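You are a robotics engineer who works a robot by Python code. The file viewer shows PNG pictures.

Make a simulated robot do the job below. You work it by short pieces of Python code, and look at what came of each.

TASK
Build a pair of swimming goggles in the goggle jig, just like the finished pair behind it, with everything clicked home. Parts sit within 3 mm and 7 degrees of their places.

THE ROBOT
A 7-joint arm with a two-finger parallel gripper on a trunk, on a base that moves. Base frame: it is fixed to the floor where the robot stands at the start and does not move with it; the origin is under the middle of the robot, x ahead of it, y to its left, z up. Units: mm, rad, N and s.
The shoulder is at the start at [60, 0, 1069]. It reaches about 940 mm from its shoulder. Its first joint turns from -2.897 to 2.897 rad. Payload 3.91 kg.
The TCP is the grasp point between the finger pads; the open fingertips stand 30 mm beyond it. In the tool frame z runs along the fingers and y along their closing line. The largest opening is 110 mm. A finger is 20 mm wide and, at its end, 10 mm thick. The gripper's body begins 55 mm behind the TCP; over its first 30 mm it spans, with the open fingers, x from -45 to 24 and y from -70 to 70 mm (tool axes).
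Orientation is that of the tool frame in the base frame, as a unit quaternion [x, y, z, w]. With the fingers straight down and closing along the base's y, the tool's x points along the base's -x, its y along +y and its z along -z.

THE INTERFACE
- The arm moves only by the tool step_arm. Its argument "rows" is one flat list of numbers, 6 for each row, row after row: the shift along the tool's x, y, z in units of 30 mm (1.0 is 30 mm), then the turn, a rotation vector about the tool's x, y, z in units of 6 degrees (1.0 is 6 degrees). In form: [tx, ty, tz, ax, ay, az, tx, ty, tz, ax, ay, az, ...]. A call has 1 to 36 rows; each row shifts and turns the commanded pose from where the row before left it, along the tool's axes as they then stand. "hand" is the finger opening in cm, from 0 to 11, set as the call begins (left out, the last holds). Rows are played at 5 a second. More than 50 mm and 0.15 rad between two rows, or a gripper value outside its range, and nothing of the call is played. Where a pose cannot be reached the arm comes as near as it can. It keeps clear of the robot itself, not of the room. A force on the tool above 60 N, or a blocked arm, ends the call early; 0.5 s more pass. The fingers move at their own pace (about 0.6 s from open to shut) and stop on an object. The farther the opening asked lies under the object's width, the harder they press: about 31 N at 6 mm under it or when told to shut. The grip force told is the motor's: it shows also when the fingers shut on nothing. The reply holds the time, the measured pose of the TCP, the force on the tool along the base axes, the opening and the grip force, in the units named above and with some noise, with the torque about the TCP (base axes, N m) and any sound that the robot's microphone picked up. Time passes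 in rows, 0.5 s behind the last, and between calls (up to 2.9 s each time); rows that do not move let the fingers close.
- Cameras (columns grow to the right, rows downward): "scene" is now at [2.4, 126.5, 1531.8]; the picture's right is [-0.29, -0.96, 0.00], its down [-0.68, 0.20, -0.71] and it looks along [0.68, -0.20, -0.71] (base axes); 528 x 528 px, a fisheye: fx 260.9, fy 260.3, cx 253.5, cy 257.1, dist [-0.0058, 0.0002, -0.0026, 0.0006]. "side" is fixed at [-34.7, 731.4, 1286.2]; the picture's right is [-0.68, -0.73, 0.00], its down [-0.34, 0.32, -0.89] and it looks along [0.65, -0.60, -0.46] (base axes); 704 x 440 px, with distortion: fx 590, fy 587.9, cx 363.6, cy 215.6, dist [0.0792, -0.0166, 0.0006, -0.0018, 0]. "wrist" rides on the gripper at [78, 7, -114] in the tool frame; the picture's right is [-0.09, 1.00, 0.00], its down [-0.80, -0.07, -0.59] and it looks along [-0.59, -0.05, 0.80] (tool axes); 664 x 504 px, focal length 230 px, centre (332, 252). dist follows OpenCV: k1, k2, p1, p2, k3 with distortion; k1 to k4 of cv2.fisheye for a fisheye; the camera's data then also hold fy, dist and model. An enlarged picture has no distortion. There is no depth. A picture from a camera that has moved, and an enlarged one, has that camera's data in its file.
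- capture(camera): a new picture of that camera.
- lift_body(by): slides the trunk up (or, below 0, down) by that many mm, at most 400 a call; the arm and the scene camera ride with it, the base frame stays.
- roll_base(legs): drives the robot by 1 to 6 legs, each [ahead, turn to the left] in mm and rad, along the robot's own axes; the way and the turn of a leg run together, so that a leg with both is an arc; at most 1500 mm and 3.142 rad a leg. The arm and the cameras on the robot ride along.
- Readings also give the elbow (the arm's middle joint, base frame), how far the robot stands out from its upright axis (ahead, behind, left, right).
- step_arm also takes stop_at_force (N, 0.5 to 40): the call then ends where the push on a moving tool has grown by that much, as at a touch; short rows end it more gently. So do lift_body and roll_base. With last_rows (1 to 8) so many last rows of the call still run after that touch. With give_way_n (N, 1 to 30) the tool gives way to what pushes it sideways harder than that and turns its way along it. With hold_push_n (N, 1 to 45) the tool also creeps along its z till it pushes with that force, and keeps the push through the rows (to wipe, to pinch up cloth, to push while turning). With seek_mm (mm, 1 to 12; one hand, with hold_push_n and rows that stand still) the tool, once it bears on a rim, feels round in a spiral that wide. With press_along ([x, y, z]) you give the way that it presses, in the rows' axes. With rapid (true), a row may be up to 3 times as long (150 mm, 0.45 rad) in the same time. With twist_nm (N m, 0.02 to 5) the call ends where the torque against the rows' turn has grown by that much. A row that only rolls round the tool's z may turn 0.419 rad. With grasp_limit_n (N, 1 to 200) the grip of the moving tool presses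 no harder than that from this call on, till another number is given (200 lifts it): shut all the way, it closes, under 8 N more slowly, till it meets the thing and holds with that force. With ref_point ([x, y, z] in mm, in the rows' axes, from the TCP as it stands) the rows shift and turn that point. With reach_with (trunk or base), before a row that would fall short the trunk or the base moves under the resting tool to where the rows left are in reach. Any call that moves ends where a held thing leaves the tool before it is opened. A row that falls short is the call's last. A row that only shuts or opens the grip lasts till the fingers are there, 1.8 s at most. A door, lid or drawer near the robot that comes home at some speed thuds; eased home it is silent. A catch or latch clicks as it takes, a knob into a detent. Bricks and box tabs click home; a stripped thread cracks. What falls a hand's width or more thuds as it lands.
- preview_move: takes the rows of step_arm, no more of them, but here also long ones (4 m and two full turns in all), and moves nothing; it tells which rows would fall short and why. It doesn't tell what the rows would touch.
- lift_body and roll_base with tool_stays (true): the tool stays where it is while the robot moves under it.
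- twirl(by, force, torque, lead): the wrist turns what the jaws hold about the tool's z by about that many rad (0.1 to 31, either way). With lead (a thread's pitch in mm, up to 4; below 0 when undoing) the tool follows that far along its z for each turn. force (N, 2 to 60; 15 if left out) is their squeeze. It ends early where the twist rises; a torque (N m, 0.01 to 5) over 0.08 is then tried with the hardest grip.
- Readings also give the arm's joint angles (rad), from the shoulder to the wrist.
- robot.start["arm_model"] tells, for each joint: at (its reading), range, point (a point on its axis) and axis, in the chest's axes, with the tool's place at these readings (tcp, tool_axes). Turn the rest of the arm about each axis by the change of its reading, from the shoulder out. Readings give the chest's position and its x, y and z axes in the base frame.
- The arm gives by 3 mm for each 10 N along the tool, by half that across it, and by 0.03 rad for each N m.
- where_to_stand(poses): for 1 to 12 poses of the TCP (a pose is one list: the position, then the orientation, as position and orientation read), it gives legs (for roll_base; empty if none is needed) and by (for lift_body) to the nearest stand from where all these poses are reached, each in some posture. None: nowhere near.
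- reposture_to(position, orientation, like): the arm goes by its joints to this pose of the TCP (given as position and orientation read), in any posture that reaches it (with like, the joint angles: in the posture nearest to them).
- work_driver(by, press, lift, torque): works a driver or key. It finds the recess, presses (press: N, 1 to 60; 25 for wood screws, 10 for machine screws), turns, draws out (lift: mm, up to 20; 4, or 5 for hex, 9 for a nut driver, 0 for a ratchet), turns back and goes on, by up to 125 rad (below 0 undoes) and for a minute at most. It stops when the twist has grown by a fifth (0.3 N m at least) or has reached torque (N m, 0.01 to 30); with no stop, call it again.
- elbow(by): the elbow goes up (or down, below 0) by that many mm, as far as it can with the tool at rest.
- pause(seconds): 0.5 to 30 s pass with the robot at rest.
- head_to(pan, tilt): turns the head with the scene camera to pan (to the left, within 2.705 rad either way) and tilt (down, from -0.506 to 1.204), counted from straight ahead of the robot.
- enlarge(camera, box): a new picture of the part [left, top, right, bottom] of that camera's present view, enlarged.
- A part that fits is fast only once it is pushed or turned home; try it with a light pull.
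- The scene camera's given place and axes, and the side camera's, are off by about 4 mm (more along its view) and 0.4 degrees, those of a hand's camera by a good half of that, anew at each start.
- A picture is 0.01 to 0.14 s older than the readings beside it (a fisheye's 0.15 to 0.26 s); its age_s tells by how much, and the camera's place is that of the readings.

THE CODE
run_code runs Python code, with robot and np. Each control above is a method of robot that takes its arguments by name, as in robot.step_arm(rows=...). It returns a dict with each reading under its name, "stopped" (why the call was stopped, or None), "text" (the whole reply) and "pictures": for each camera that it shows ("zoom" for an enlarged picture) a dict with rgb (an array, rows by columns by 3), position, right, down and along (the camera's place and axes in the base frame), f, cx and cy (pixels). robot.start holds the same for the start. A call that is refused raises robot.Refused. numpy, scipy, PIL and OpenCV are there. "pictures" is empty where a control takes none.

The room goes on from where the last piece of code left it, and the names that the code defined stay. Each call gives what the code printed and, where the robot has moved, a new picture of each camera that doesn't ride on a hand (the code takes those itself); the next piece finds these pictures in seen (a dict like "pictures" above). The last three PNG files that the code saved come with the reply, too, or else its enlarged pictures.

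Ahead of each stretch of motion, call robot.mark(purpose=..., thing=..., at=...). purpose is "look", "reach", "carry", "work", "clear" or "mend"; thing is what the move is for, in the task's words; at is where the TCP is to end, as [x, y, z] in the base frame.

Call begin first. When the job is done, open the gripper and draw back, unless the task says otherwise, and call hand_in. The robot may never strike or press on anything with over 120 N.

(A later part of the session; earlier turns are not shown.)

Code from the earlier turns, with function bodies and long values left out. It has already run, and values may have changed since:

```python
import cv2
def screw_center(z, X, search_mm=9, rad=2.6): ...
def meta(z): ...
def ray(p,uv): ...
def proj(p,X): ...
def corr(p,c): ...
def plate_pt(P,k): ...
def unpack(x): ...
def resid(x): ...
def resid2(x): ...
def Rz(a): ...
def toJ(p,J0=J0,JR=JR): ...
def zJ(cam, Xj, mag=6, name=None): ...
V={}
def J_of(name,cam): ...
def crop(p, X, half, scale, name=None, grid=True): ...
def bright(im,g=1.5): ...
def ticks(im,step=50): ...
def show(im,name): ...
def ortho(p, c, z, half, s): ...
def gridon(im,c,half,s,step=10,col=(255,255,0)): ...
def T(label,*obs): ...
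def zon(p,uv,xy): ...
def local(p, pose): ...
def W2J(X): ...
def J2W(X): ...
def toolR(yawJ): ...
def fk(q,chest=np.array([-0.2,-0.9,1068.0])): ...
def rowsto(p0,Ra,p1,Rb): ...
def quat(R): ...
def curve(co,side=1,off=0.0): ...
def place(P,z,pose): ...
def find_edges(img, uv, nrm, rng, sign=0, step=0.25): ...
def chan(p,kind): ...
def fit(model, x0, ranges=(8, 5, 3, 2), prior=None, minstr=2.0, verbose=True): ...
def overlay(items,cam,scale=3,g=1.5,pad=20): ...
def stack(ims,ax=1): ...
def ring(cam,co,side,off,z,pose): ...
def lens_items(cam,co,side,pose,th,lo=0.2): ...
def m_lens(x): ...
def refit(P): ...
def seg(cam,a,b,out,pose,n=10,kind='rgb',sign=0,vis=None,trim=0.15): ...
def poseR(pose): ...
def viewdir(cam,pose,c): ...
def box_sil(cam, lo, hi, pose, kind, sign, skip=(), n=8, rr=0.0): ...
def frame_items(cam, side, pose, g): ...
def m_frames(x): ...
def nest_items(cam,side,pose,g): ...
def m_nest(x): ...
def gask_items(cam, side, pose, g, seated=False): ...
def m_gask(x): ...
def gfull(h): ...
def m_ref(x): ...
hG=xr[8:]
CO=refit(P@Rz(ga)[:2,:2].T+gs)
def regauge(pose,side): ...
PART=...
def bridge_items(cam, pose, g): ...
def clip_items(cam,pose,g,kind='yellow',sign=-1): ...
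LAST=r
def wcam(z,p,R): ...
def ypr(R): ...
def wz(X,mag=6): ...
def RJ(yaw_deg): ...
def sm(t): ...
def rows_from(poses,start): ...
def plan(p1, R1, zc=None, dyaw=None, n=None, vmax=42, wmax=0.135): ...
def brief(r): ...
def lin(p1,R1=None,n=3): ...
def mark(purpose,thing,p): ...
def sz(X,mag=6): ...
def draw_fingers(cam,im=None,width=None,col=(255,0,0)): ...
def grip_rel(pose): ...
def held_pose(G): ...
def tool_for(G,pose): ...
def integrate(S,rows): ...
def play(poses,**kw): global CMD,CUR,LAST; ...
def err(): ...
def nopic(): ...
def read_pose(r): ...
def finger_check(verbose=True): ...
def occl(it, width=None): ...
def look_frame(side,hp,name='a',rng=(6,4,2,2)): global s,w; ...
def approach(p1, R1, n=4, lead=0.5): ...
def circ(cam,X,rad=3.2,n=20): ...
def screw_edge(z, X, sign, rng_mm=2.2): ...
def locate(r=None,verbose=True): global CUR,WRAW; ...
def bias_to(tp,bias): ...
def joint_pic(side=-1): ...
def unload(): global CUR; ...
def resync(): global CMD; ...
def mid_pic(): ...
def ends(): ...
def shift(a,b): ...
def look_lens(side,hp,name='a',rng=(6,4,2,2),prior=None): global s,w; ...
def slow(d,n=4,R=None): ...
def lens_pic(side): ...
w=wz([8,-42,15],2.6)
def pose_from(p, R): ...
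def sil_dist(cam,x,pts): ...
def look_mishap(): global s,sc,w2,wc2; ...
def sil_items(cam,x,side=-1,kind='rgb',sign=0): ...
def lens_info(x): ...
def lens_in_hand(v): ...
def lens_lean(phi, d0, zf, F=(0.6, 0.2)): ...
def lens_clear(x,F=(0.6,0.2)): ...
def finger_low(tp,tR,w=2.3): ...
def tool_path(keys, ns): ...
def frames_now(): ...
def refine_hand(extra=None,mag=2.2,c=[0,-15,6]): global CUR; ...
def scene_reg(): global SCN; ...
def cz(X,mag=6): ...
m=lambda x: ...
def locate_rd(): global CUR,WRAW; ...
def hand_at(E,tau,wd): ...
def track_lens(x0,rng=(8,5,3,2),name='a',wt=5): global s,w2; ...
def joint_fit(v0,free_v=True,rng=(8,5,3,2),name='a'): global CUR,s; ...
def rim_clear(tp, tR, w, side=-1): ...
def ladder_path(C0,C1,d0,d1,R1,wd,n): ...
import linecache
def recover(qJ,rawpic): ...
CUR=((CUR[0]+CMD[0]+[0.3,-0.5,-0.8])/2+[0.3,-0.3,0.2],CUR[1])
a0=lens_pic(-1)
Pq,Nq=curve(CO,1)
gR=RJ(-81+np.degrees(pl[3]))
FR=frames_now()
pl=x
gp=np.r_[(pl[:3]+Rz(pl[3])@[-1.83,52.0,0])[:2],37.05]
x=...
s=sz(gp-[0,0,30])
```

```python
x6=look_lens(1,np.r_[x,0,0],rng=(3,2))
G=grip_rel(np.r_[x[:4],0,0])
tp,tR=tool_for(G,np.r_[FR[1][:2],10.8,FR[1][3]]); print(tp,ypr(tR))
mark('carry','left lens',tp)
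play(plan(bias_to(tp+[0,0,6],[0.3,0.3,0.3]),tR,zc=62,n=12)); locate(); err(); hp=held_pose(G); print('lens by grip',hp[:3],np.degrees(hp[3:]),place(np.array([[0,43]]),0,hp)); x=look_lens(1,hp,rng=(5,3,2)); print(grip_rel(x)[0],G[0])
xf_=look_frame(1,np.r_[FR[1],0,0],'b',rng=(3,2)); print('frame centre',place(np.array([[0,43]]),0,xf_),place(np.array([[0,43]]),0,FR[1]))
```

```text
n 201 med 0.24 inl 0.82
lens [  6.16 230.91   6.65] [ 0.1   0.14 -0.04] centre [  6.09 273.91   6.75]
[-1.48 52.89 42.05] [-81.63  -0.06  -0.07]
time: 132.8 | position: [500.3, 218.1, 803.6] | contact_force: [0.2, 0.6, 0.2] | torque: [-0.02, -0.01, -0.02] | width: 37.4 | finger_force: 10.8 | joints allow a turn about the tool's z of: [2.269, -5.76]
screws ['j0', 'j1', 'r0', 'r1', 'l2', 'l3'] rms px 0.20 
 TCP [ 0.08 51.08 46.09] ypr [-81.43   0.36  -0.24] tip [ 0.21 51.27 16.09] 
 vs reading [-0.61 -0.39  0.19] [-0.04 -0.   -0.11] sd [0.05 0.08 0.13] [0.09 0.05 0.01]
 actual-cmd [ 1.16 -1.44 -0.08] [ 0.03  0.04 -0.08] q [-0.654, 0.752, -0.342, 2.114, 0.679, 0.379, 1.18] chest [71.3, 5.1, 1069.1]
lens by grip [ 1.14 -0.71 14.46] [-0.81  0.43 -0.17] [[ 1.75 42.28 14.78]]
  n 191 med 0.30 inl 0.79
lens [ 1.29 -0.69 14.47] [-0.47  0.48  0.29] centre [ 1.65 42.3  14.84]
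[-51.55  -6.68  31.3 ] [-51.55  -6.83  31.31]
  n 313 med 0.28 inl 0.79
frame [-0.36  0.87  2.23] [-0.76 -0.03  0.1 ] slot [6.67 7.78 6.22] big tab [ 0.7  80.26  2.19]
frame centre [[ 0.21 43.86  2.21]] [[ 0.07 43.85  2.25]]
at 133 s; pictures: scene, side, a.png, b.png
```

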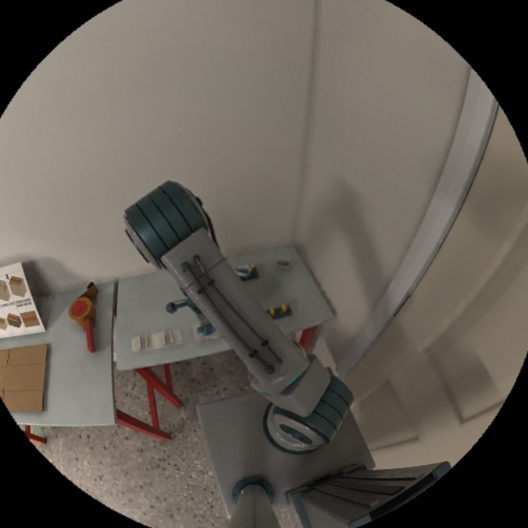

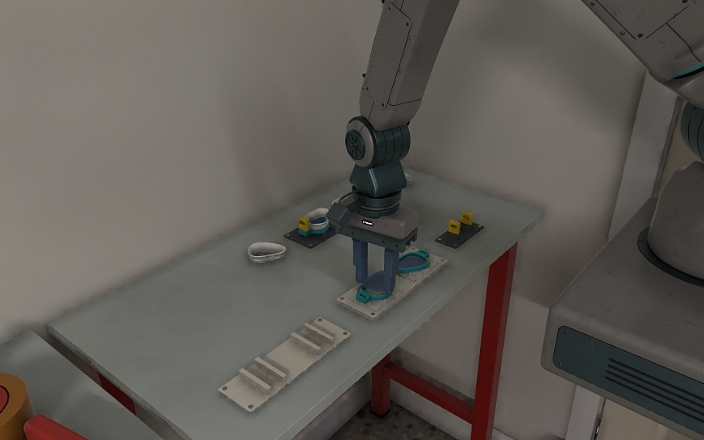

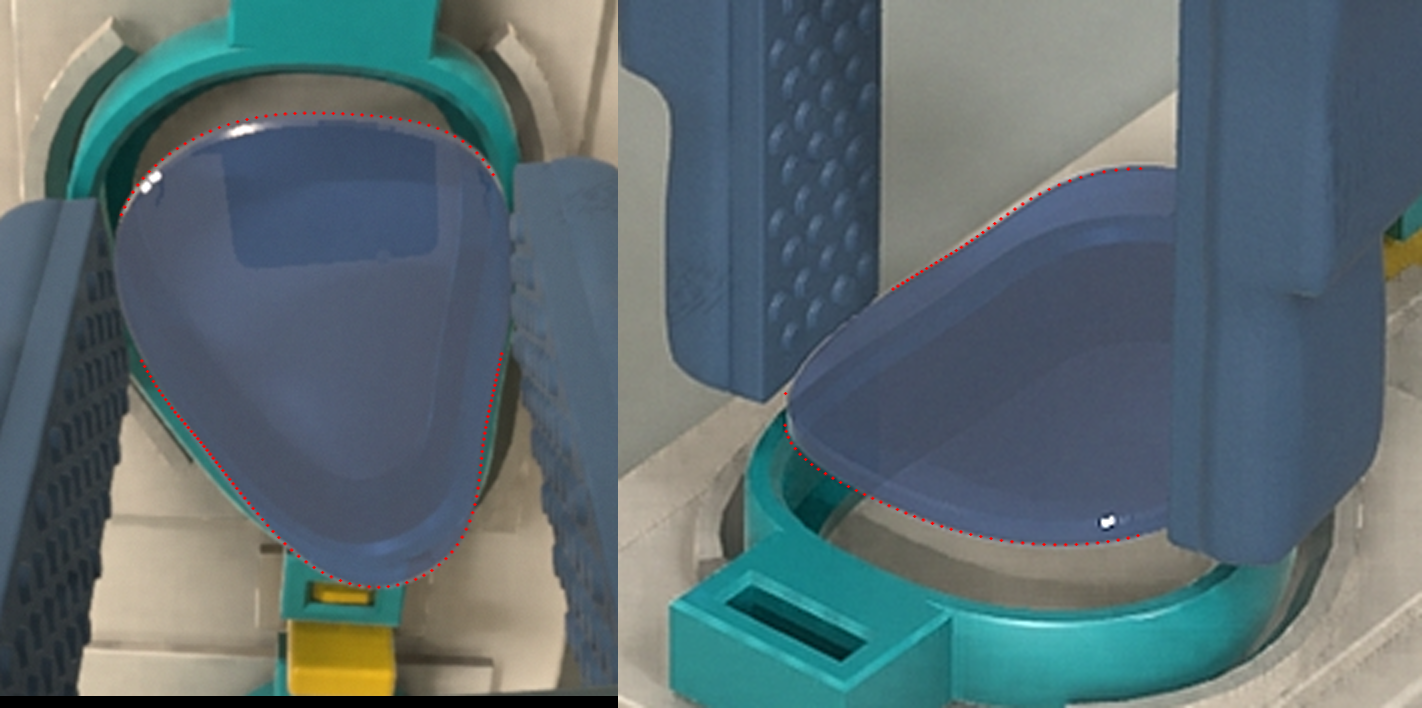

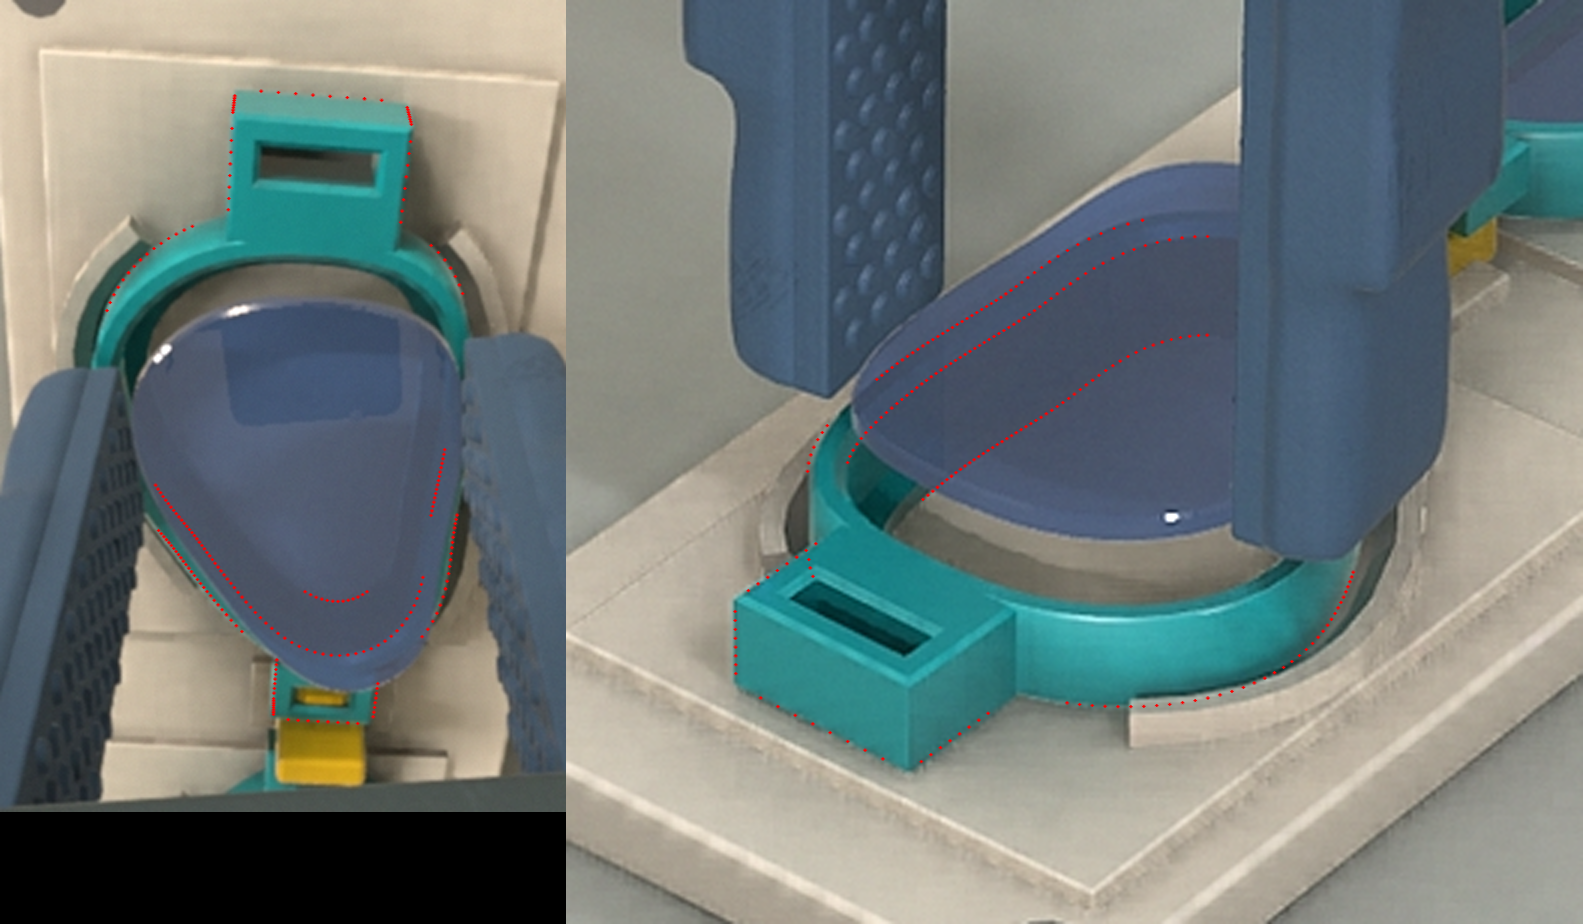

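```python
G=grip_rel(np.r_[(x[:4]+hp[:4])/2,hp[4:]]); d=np.array([-1.6,1.25,-3.4])
mark('carry','left lens',CUR[0]+d)
play(approach(CUR[0]+d,Rz(np.radians(-0.15))@CUR[1],3,0.6)); locate(); err(); hp=held_pose(G); print('lens by grip',hp[:3],np.degrees(hp[3:]),place(np.array([[0,43]]),0,hp)); x=look_lens(1,hp,rng=(3,2))
show(stack([bright(wz([0,42,10],3.6)['rgb']),bright(crop(s,[0,42,10],(130,84),3)['rgb'])]),'b')
```

```text
time: 133.7 | position: [497.9, 218.2, 799.1] | contact_force: [-0.6, -0.6, -0.3] | torque: [0.01, 0.0, -0.01] | width: 37.4 | finger_force: 10.3 | joints allow a turn about the tool's z of: [2.269, -5.934]
screws ['j0', 'j1', 'r0', 'r1', 'l2', 'l3'] rms px 0.21 
 TCP [-2.33 52.43 42.69] ypr [-81.43   0.38  -0.25] tip [-2.2  52.63 12.69] 
 vs reading [-0.65  0.53  1.29] [-0.03 -0.01 -0.11] sd [0.05 0.08 0.13] [0.09 0.05 0.01]
 actual-cmd [ 0.36 -1.33 -0.09] [ 0.18  0.05 -0.08] q [-0.651, 0.756, -0.333, 2.119, 0.686, 0.368, 1.176] chest [71.4, 5.1, 1069.1]
lens by grip [-1.19  0.65 11.05] [-0.64  0.44 -0.17] [[-0.71 43.65 11.38]]
  n 199 med 0.25 inl 0.82
lens [-1.23  0.74 11.64] [-0.75 -0.05  0.19] centre [-0.67 43.74 11.6 ]
at 134 s; pictures: scene, side, a.png, b.png
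```

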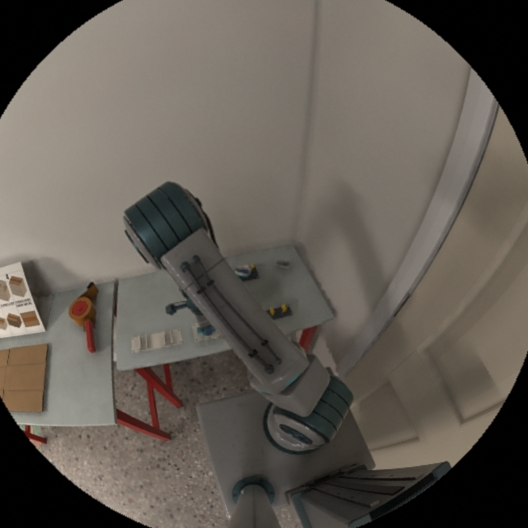

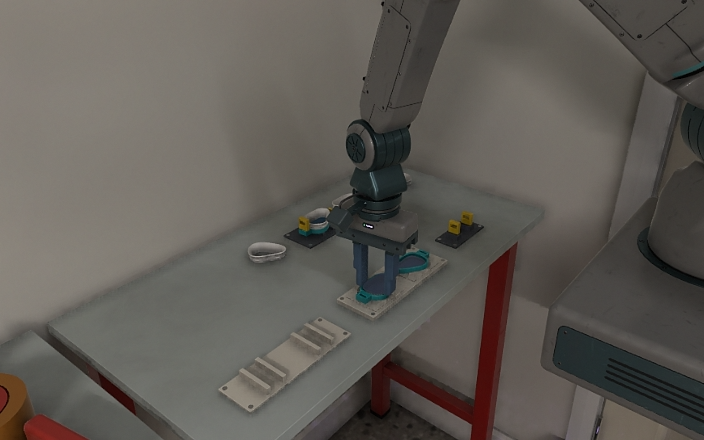

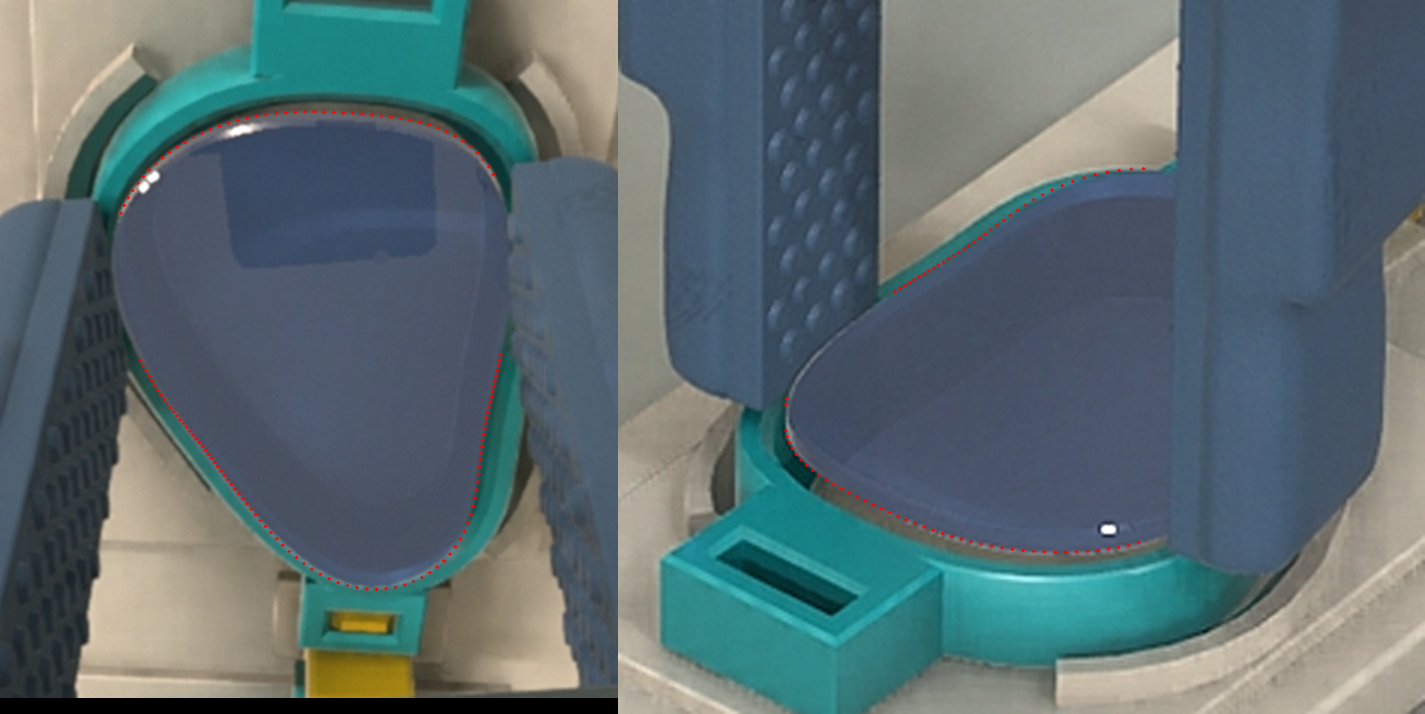

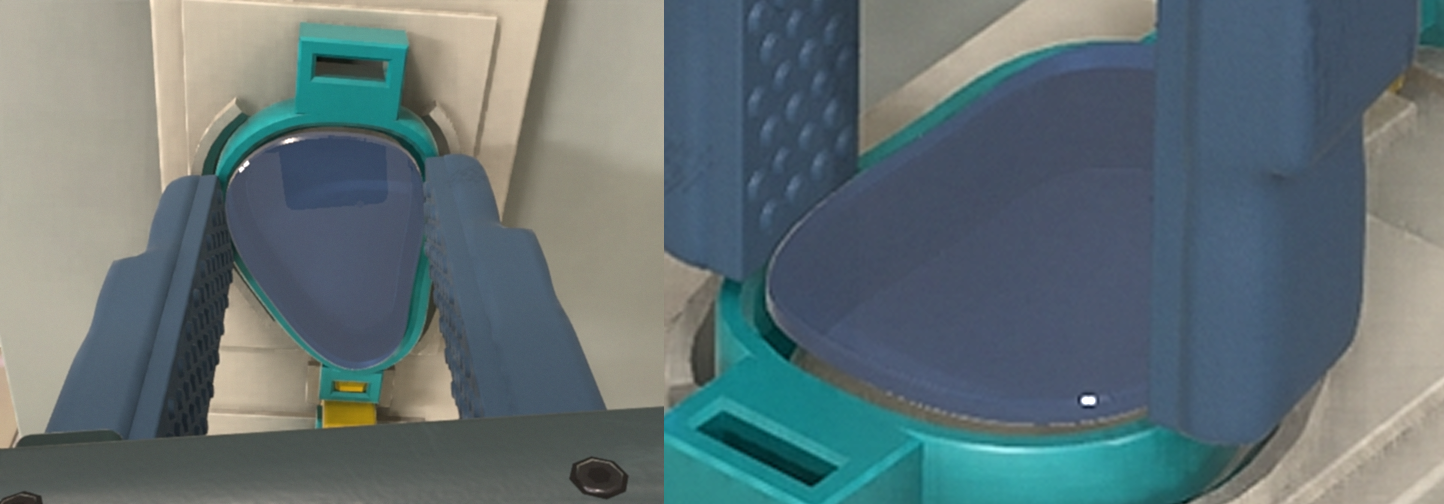

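```python
play(slow([0.6,0.1,-0.5],2)); locate(); err(); hp=held_pose(G); c=place(np.array([[0,43]]),0,hp)[0]; print('lens by grip',hp[:3],np.degrees(hp[3:]),c)
if np.hypot(c[0]-0.18,c[1]-43.85)<0.75:
    mark('clear','left lens',CUR[0]); play([CUR,CUR],hand=4.6); locate(verbose=False)
    x=look_lens(1,np.r_[-0.4,0.86,4.2,-0.013,0,0],rng=(3,2))
s=sz([0,42,10]); show(stack([bright(wz([0,42,10],3.6)['rgb']),bright(crop(s,[0,42,10],(130,84),3)['rgb'])]),'a')
```

```text
time: 134.2 | position: [497.9, 218.3, 799.1] | contact_force: [-0.4, 0.5, 0.5] | torque: [-0.01, 0.01, -0.01] | width: 37.4 | finger_force: 11.4 | joints allow a turn about the tool's z of: [2.269, -5.934]
screws ['j0', 'j1', 'r0', 'r1', 'l2', 'l3'] rms px 0.21 
 TCP [-2.26 52.45 42.68] ypr [-81.43   0.38  -0.24] tip [-2.14 52.65 12.68] 
 vs reading [-0.6   0.45  1.27] [-0.03 -0.   -0.11] sd [0.05 0.08 0.13] [0.09 0.05 0.01]
 actual-cmd [-0.18 -1.41  0.4 ] [ 0.18  0.05 -0.08] q [-0.651, 0.756, -0.333, 2.119, 0.686, 0.368, 1.176] chest [71.4, 5.1, 1069.1]
lens by grip [-1.13  0.68 11.03] [-0.65  0.44 -0.17] [-0.64 43.68 11.37]
at 134 s; pictures: scene, side, a.png
```

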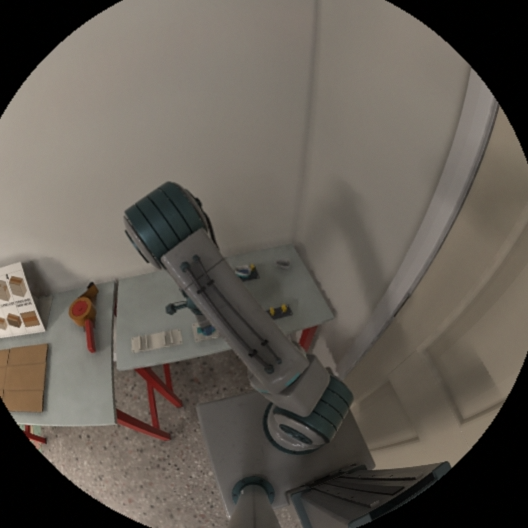

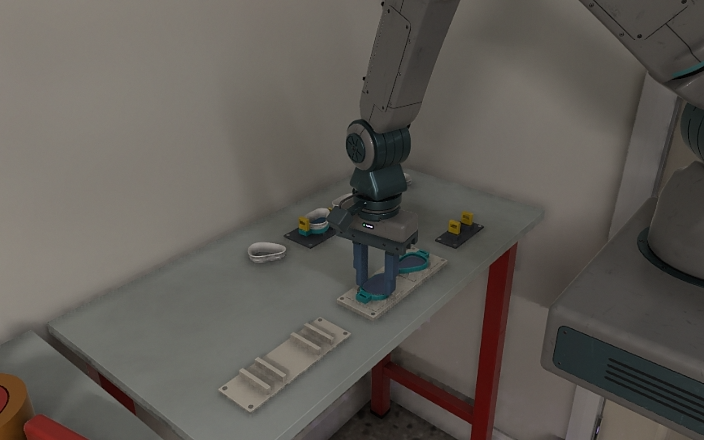

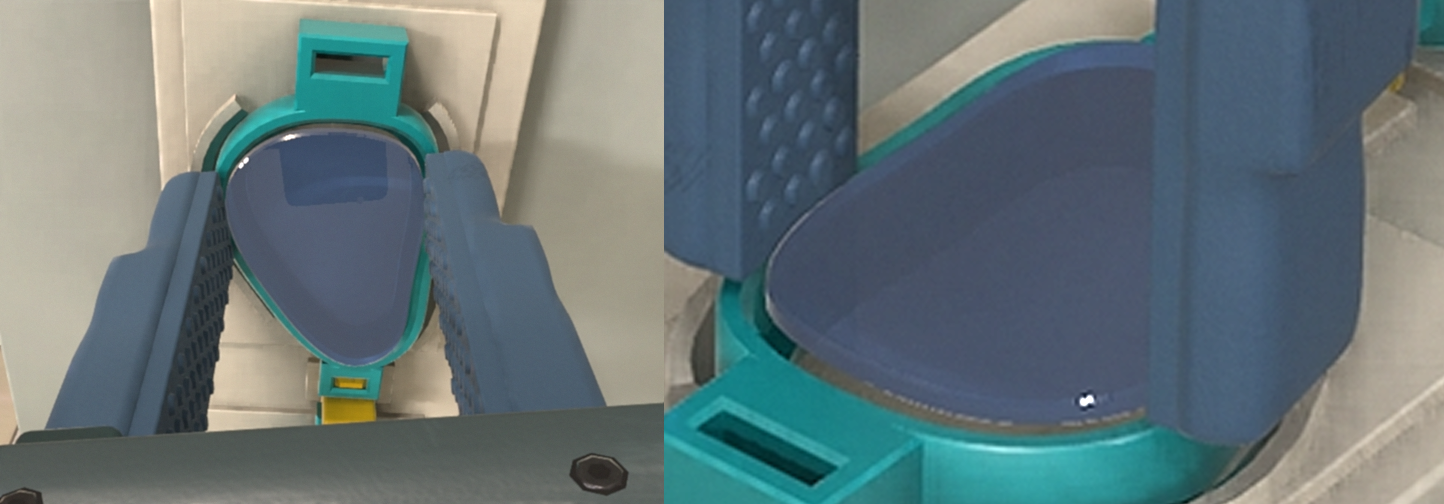

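```python
play(slow([0.6,0.1,-0.35],2)); locate(); err(); hp=held_pose(G); c=place(np.array([[0,43]]),0,hp)[0]; print('lens by grip',hp[:3],np.degrees(hp[3:]),c)
if np.hypot(c[0]-0.18,c[1]-43.85)<0.8:
    mark('clear','left lens',CUR[0]); play([CUR,CUR],hand=4.6); locate(verbose=False)
    x=look_lens(1,np.r_[-0.4,0.86,4.2,-0.013,0,0],rng=(3,2))
s=sz([0,42,10]); show(stack([bright(wz([0,42,10],3.6)['rgb']),bright(crop(s,[0,42,10],(130,84),3)['rgb'])]),'a')
```

```text
time: 135.1 | position: [498.5, 218.8, 801.0] | contact_force: [0.4, -0.1, 0.6] | torque: [-0.04, 0.02, 0.02] | width: 37.4 | finger_force: 10.9 | joints allow a turn about the tool's z of: [2.269, -5.934]
screws ['j0', 'j1', 'r0', 'r1', 'l2', 'l3'] rms px 0.20 
 TCP [-0.77 53.36 42.29] ypr [-81.43   0.28  -0.17] tip [-0.68 53.5  12.3 ] 
 vs reading [ 0.23  0.94 -1.01] [ 0.04  0.07 -0.11] sd [0.05 0.08 0.13] [0.09 0.05 0.01]
 actual-cmd [ 0.72 -0.61  0.37] [ 0.17 -0.05 -0.  ] q [-0.653, 0.759, -0.335, 2.114, 0.684, 0.372, 1.18] chest [71.4, 5.2, 1069.1]
lens by grip [ 0.33  1.52 10.74] [-0.65  0.34 -0.09] [ 0.81 44.52 11.  ]
at 135 s; pictures: scene, side, a.png
```

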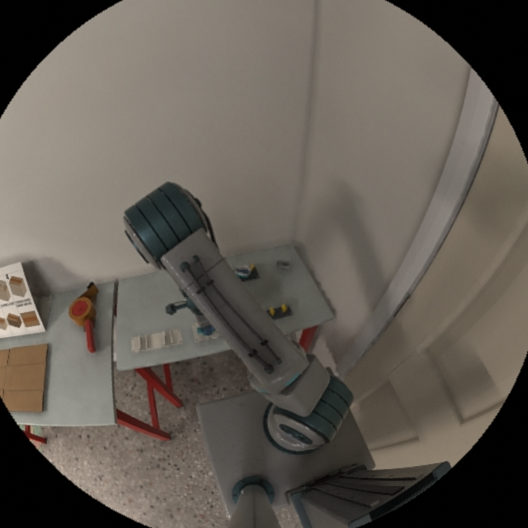

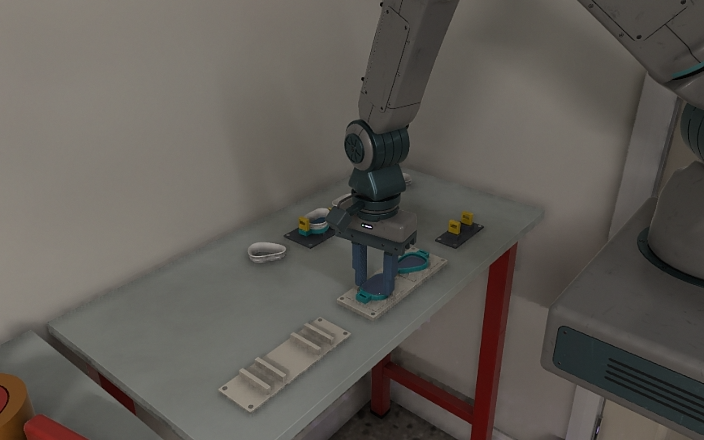

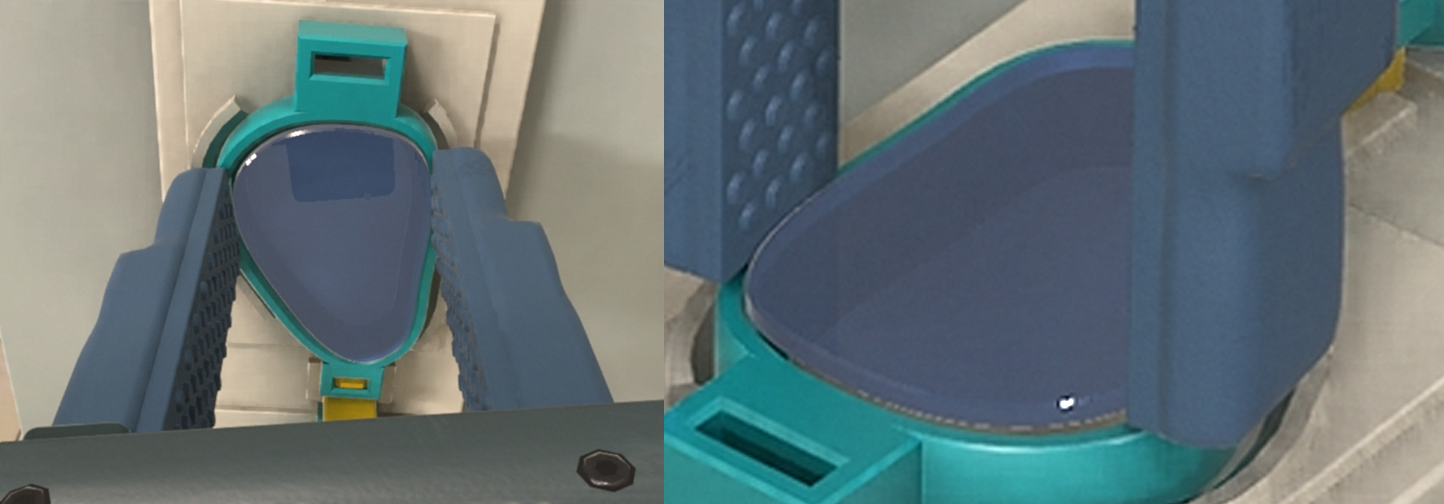

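```python
x=look_lens(1,hp,rng=(3,2)); c2=place(np.array([[0,43]]),0,x)[0]; cc=(c+c2)/2; print(cc)
if np.hypot(cc[0]-0.18,cc[1]-43.85)<1.05:
    mark('clear','left lens',CUR[0]); play([CUR,CUR],hand=4.6); locate()
    x=look_lens(1,np.r_[-0.4,0.86,4.2,-0.013,0,0],rng=(3,2))
s=sz([0,42,10]); show(stack([bright(wz([0,42,10],3.6)['rgb']),bright(crop(s,[0,42,10],(130,84),3)['rgb'])]),'a')
```

```text
n 208 med 0.24 inl 0.78
lens [-0.13  1.72 11.97] [-1.26 -0.46 -0.71] centre [ 0.82 44.71 11.62]
[ 0.82 44.61 11.31]
time: 135.6 | position: [498.0, 218.5, 800.9] | contact_force: [-0.4, -0.4, -0.7] | mean force: [0.02, -0.01, 0.34] | torque: [0.02, -0.04, -0.02] | width: 46.4 | finger_force: 0.0 | joints allow a turn about the tool's z of: [2.269, -5.934]
screws ['j0', 'j1', 'r0', 'r1', 'l2', 'l3'] rms px 0.20 
 TCP [-1.32 53.1  42.17] ypr [-81.69   0.28  -0.19] tip [-1.22 53.25 12.17] 
 vs reading [ 0.22  0.92 -1.03] [-0.04 -0.03 -0.05] sd [0.05 0.08 0.13] [0.09 0.05 0.01]
  n 211 med 0.24 inl 0.77
lens [-0.47  0.69  3.6 ] [-0.98  0.58  0.68] centre [ 0.26 43.69  4.03]
at 136 s; pictures: scene, side, a.png
```

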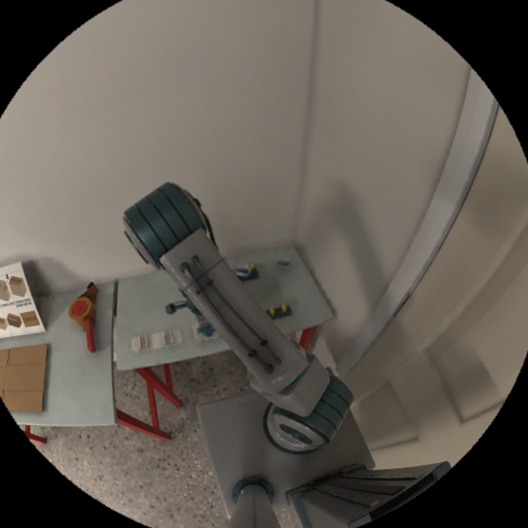

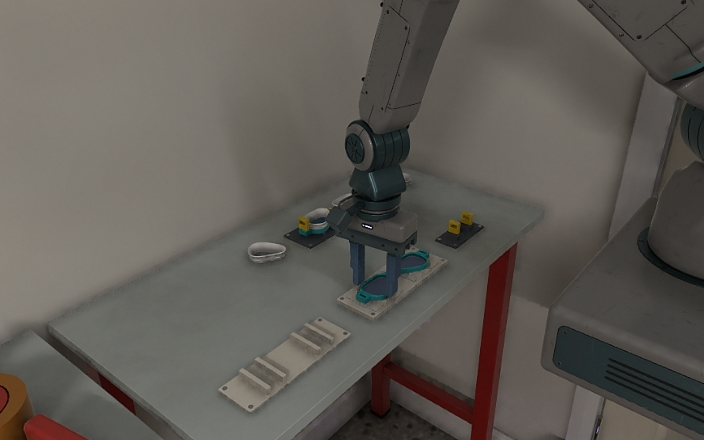

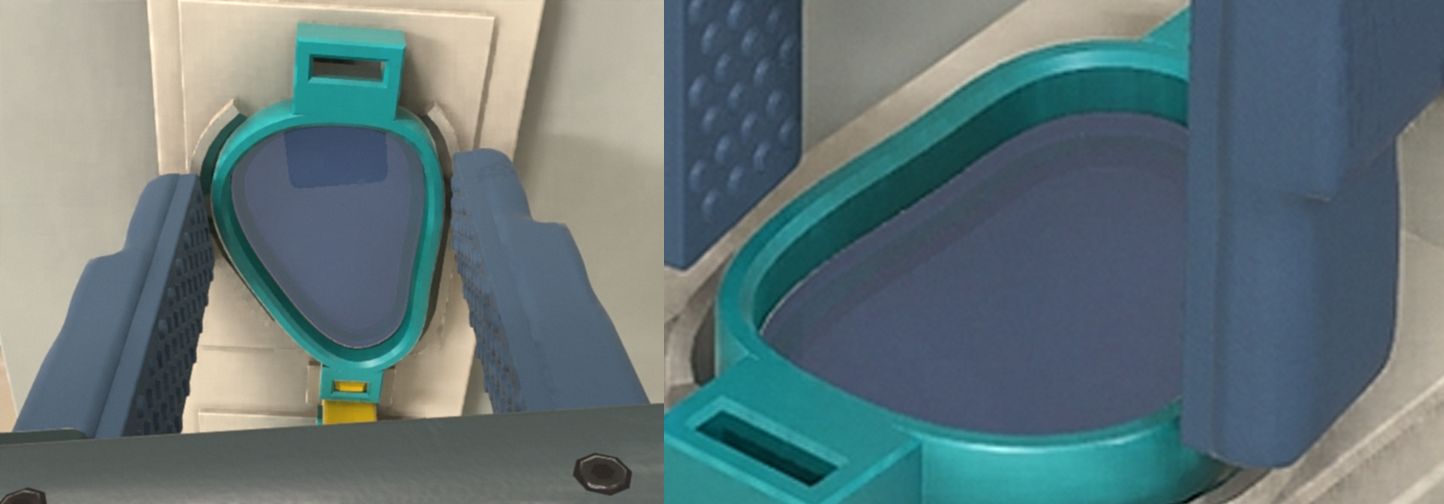

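```python
pp=np.array([1.4,48.5,37.2]); mark('work','left lens',pp); Rh=CUR[1]; a0=lens_pic(1)
r=play([(CUR[0]+[0,0,3],Rh),(np.r_[(CUR[0][:2]+pp[:2])/2,47.5],Rh),(np.r_[pp[:2],48],Rh)]); locate()
if r['stopped'] is None and CUR[0][2]>46:
    r=play([CUR]*3,hand=0,grasp_limit_n=200)
    if r['stopped'] is None and r['width']<1.5:
        ps=approach(np.r_[pp[:2],39.],Rh,3)+[(np.r_[pp[:2],z],Rh) for z in (36.5,33.5,30.5,28,26.5,26.5)]
        r=play(ps); print(r['text']); locate()
show(stack([a0,lens_pic(1)]),'a'); show(bright(wz([2,42,15],3.0)['rgb']),'c')
```

```text
time: 136.6 | position: [502.0, 213.5, 805.8] | contact_force: [0.3, -0.2, 0.0] | torque: [0.0, 0.0, 0.0] | width: 46.4 | finger_force: 0.1 | joints allow a turn about the tool's z of: [2.269, -5.76]
screws ['j0', 'j1', 'r0', 'r1', 'l2', 'l3'] rms px 0.20 
 TCP [ 1.82 48.06 48.01] ypr [-81.69   0.4   -0.22] tip [ 1.93 48.27 18.01] 
 vs reading [ 0.08  1.38 -0.1 ] [-0.    0.02 -0.05] sd [0.06 0.09 0.13] [0.08 0.05 0.01]
time: 137.6 | position: [501.9, 213.4, 805.8] | contact_force: [0.3, -0.2, 0.4] | mean force: [-0.05, -0.13, -0.27] | torque: [0.02, 0.0, -0.01] | width: 0.0 | finger_force: 24.4 | joints allow a turn about the tool's z of: [2.269, -5.76]
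time: 139.5 | position: [500.2, 215.2, 794.5] | contact_force: [-1.5, -1.0, 29.7] | torque: [-0.07, 0.07, 0.0] | width: 0.0 | finger_force: 23.7 | joints allow a turn about the tool's z of: [2.269, -5.934]
time: 139.5
position: [500.2, 215.2, 794.5]
orientation: [0.601, 0.799, 0.004, 0.0]
contact_force: [-1.5, -1.0, 29.7]
torque: [-0.07, 0.07, 0.0]
width: 0.0
finger_force: 23.7
joint angles: [-0.628, 0.775, -0.319, 2.105, 0.693, 0.358, 1.164]
elbow: [351.1, 205.0, 1315.8]
joints allow a turn about the tool's z of: [2.269, -5.934]
trunk travel left (down, up): [-514.0, 96.0]
robot x, y, heading: [68.8, 4.9, 0.137]
stands out: [514.0, 259.0, 258.0, 258.0]
chest position: [69.3, 4.2, 1068.4]
chest axes: [[0.9905, 0.1372, 0.0016], [-0.1372, 0.9905, 0.0004], [-0.0016, -0.0006, 1.0]]
head pan, tilt: [-0.29, 0.782]
screws ['j0', 'j1', 'r0', 'r1', 'l2', 'l3'] rms px 0.22 
 TCP [ 1.15 48.7  36.73] ypr [-81.7    0.33  -0.37] tip [ 1.35 48.87  6.73] 
 vs reading [ 0.96  0.08 -0.08] [ 0.01 -0.05 -0.06] sd [0.04 0.07 0.13] [0.08 0.05 0.01]
at 140 s; pictures: scene, side, a.png, c.png
```

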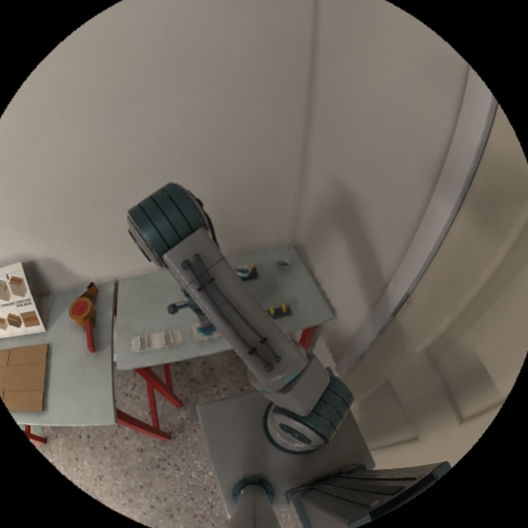

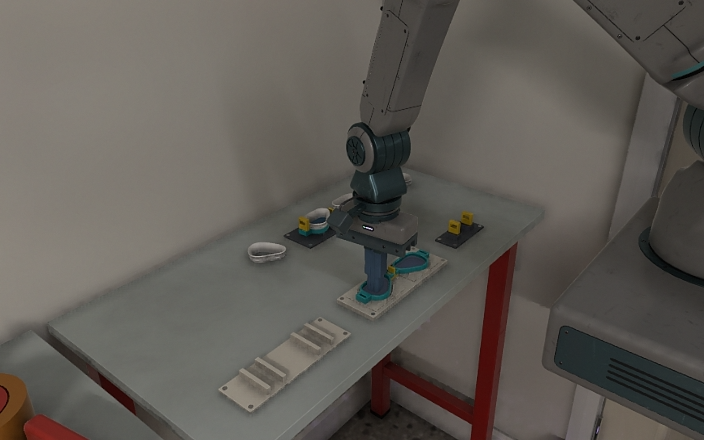

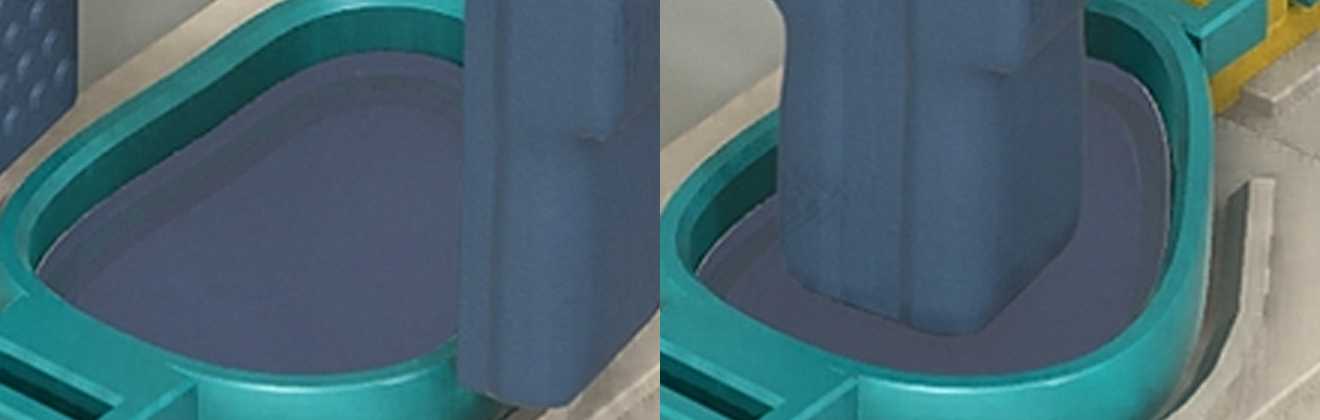

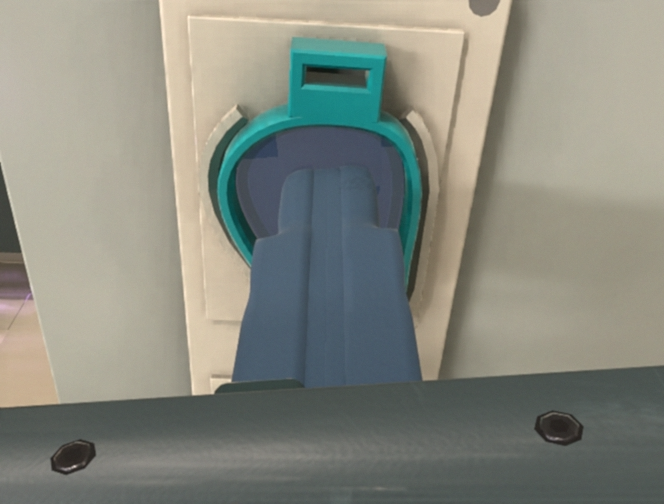

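```python
s=sz(CUR[0]+[0,30,110],2.0); im=bright(s['rgb'],2.0); p_,R_=CUR
def draw_box(im,cam,lo,hi,p,R,col):
    Cc=np.array([[a,b,c] for a in (lo[0],hi[0]) for b in (lo[1],hi[1]) for c in (lo[2],hi[2])]); uv=proj(cam,p+Cc@R.T)
    for i in range(8):
        for j in range(i):
            if bin(i^j).count('1')==1: cv2.line(im,tuple(np.round(uv[i]).astype(int).tolist()),tuple(np.round(uv[j]).astype(int).tolist()),col,1,cv2.LINE_AA)
HB=[([-45,-72,-115],[26,72,-55]),([62,-18,-150],[110,32,-100])]
for lo,hi in HB: draw_box(im,s,lo,hi,p_,R_,(255,0,0))
show(cv2.resize(im,None,fx=2,fy=2),'a')
pg=PART['gaskL']; gpt=pg[:3]+Rz(pg[3])@[-1.83,52.5,0]; print(gpt)
for yaw in (-118,62):
    Rr=RJ(yaw); Q_=np.vstack([[[a,b,c] for a in (lo[0],hi[0]) for b in (lo[1],hi[1]) for c in (lo[2],hi[2])] for lo,hi in HB])@Rr.T+gpt; print(yaw,Q_[:,0].max(),Q_[:,1].min())
s=sz(gpt+[0,0,8]); show(bright(crop(s,gpt+[0,5,8],(130,80),4)['rgb']),'b')
show(bright(V['side_refL']['rgb']),'c')
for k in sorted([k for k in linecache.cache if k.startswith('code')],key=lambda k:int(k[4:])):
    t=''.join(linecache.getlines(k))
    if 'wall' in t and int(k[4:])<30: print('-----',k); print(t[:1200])
```

```text
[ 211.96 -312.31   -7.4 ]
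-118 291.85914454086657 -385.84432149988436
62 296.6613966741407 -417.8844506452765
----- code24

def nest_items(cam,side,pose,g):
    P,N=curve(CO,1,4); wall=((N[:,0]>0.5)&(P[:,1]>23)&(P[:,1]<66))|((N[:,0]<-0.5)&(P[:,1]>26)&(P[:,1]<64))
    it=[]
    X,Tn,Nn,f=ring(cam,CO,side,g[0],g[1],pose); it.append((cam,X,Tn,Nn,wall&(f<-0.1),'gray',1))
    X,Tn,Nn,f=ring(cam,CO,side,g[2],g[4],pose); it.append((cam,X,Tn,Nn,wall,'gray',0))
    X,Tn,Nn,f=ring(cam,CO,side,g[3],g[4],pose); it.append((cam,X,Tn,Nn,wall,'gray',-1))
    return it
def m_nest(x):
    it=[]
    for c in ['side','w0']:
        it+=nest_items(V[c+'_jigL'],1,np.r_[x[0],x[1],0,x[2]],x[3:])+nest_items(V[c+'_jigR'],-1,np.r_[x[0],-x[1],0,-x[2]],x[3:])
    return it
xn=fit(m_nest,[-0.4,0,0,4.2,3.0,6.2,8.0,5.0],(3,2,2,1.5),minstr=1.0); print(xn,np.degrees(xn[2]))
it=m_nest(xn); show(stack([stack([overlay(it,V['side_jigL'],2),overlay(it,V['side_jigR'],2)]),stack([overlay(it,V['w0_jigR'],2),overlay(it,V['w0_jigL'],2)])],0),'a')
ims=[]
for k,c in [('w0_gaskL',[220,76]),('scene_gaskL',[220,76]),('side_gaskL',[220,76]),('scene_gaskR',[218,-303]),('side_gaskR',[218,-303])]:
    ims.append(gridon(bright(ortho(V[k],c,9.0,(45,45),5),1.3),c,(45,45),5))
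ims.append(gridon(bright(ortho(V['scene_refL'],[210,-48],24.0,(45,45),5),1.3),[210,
at 140 s; pictures: a.png, b.png, c.png
```

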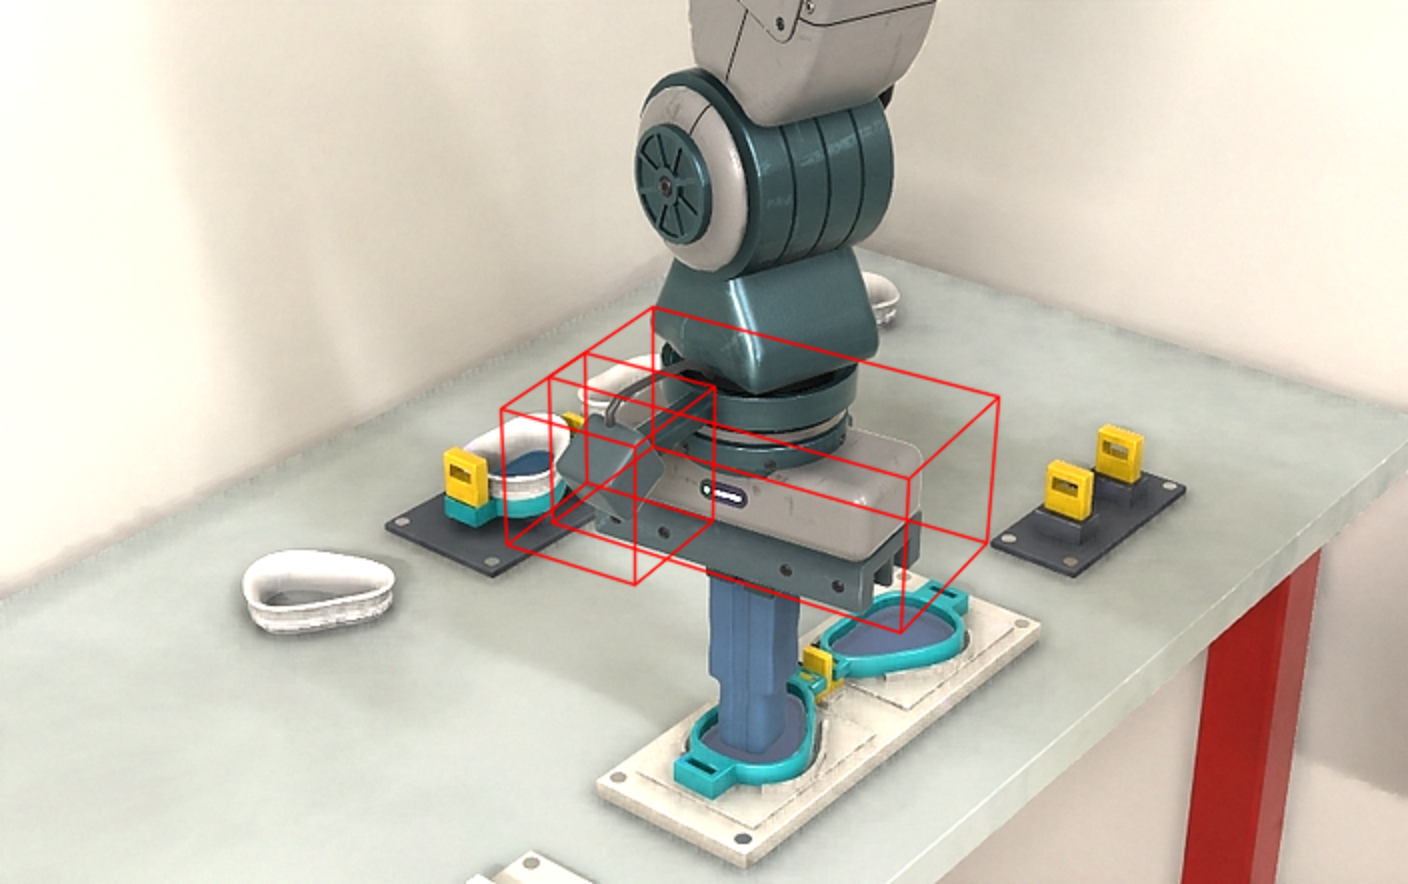

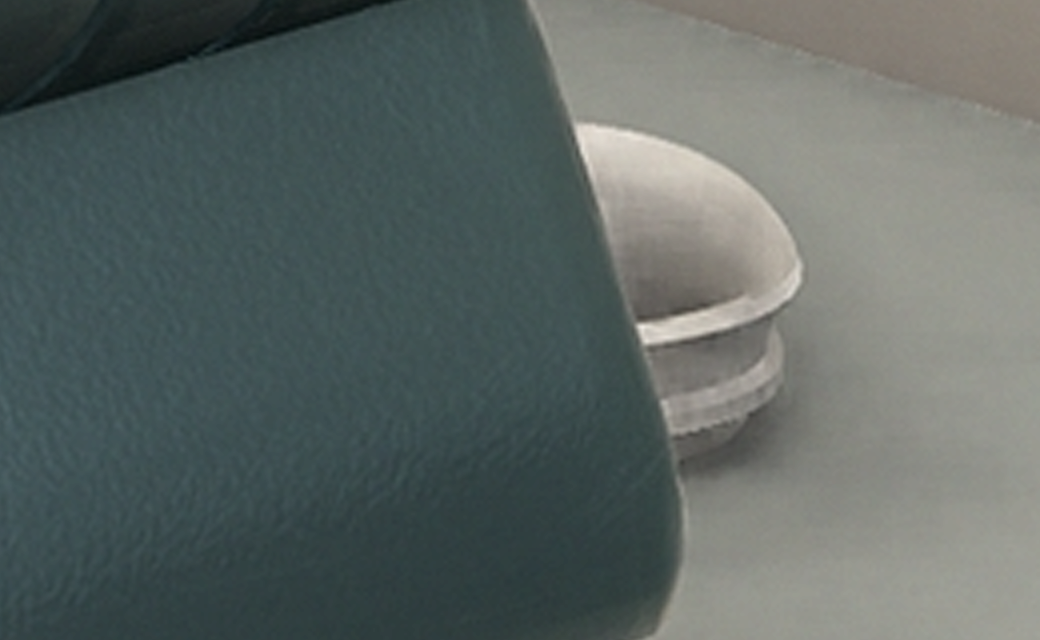

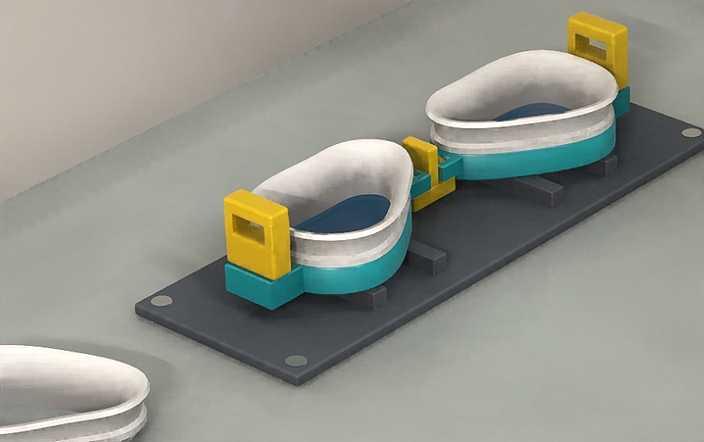

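```python
def look_gask(side,hp,name='a',rng=(6,4,2,2),seated=False,prior=None,mag=3.2):
    global w,s
    c=hp[:3]+poseR(hp)@[0,42*side,9]; w=wz(c,mag); s=sz(c); g=gfull(hG)
    m=lambda x:occl(gask_items(w,side,x,g,seated)+gask_items(s,side,x,g,seated)); x=fit(m,hp,rng,prior=prior)
    print('gasket',x[:3],np.degrees(x[3:]),'centre',place(np.array([[0,43*side]]),0,x)[0])
    show(stack([overlay(m(x),w,2,g=1.2,pad=45),overlay(m(x),s,3,pad=45)]),name); return x
pg=PART['gaskL']; gp=np.r_[(pg[:3]+Rz(pg[3])@[-1.6,51.0,0])[:2],28.4]; gR=RJ(np.degrees(pg[3])+99)
unload(); mark('clear','left lens',[1.4,48.5,60])
play(lin([2,48,60],CUR[1],3))
mark('reach','left gasket',gp)
ps=plan(bias_to(gp+[0,0,19],[0,0,0.3]),gR,zc=86,n=14); print(robot.preview_move(rows=rows_from(ps,CUR))['text'])
play(ps,hand=6.2); locate(); err(); print('aim',gp+[0,0,19])
x=look_gask(1,pg); print(pg); FR=frames_now(); show(bright(WRAW['rgb'],1.2),'b')
```

```text
time: 140.5 | position: [502.1, 213.7, 815.7] | contact_force: [-0.8, 0.3, -0.5] | torque: [0.01, 0.02, -0.02] | width: 0.0 | finger_force: 23.7 | joints allow a turn about the tool's z of: [2.269, -5.76]
every row is in reach
time: 144.7 | position: [761.1, -115.5, 804.3] | contact_force: [-0.2, -0.8, 0.6] | torque: [0.03, 0.03, -0.01] | width: 61.7 | finger_force: 0.1 | joints allow a turn about the tool's z of: [1.745, -5.236]
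screws ['r2', 'c2', 'c3'] rms px 0.03 
 TCP [ 212.38 -313.17   47.19] ypr [-118.06    0.08    0.21] tip [ 212.27 -313.12   17.19] 
 vs reading [-0.69  1.69  0.59] [ 0.03  0.05 -0.12] sd [0.08 0.23 0.4 ] [0.11 0.08 0.05]
 actual-cmd [-0.3  -2.19  0.09] [-0.01  0.08  0.21] q [0.03, 1.176, -0.593, 1.197, 0.681, 0.965, 1.346] chest [70.3, 4.3, 1068.7]
aim [ 212.68 -310.97   47.4 ]
  n 421 med 0.22 inl 0.91
gasket [ 242.53 -269.86   -7.67] [143.16] centre [ 216.75 -304.28   -7.67]
[ 242.14 -269.31   -7.4     2.49]
  n 289 med 0.25 inl 0.83
frame 1 [-0.61  0.89] -0.9574926162233104
  n 317 med 0.21 inl 0.82
frame -1 [-0.47  0.07] 0.4604864558478044
at 145 s; pictures: scene, side, a.png, b.png
```

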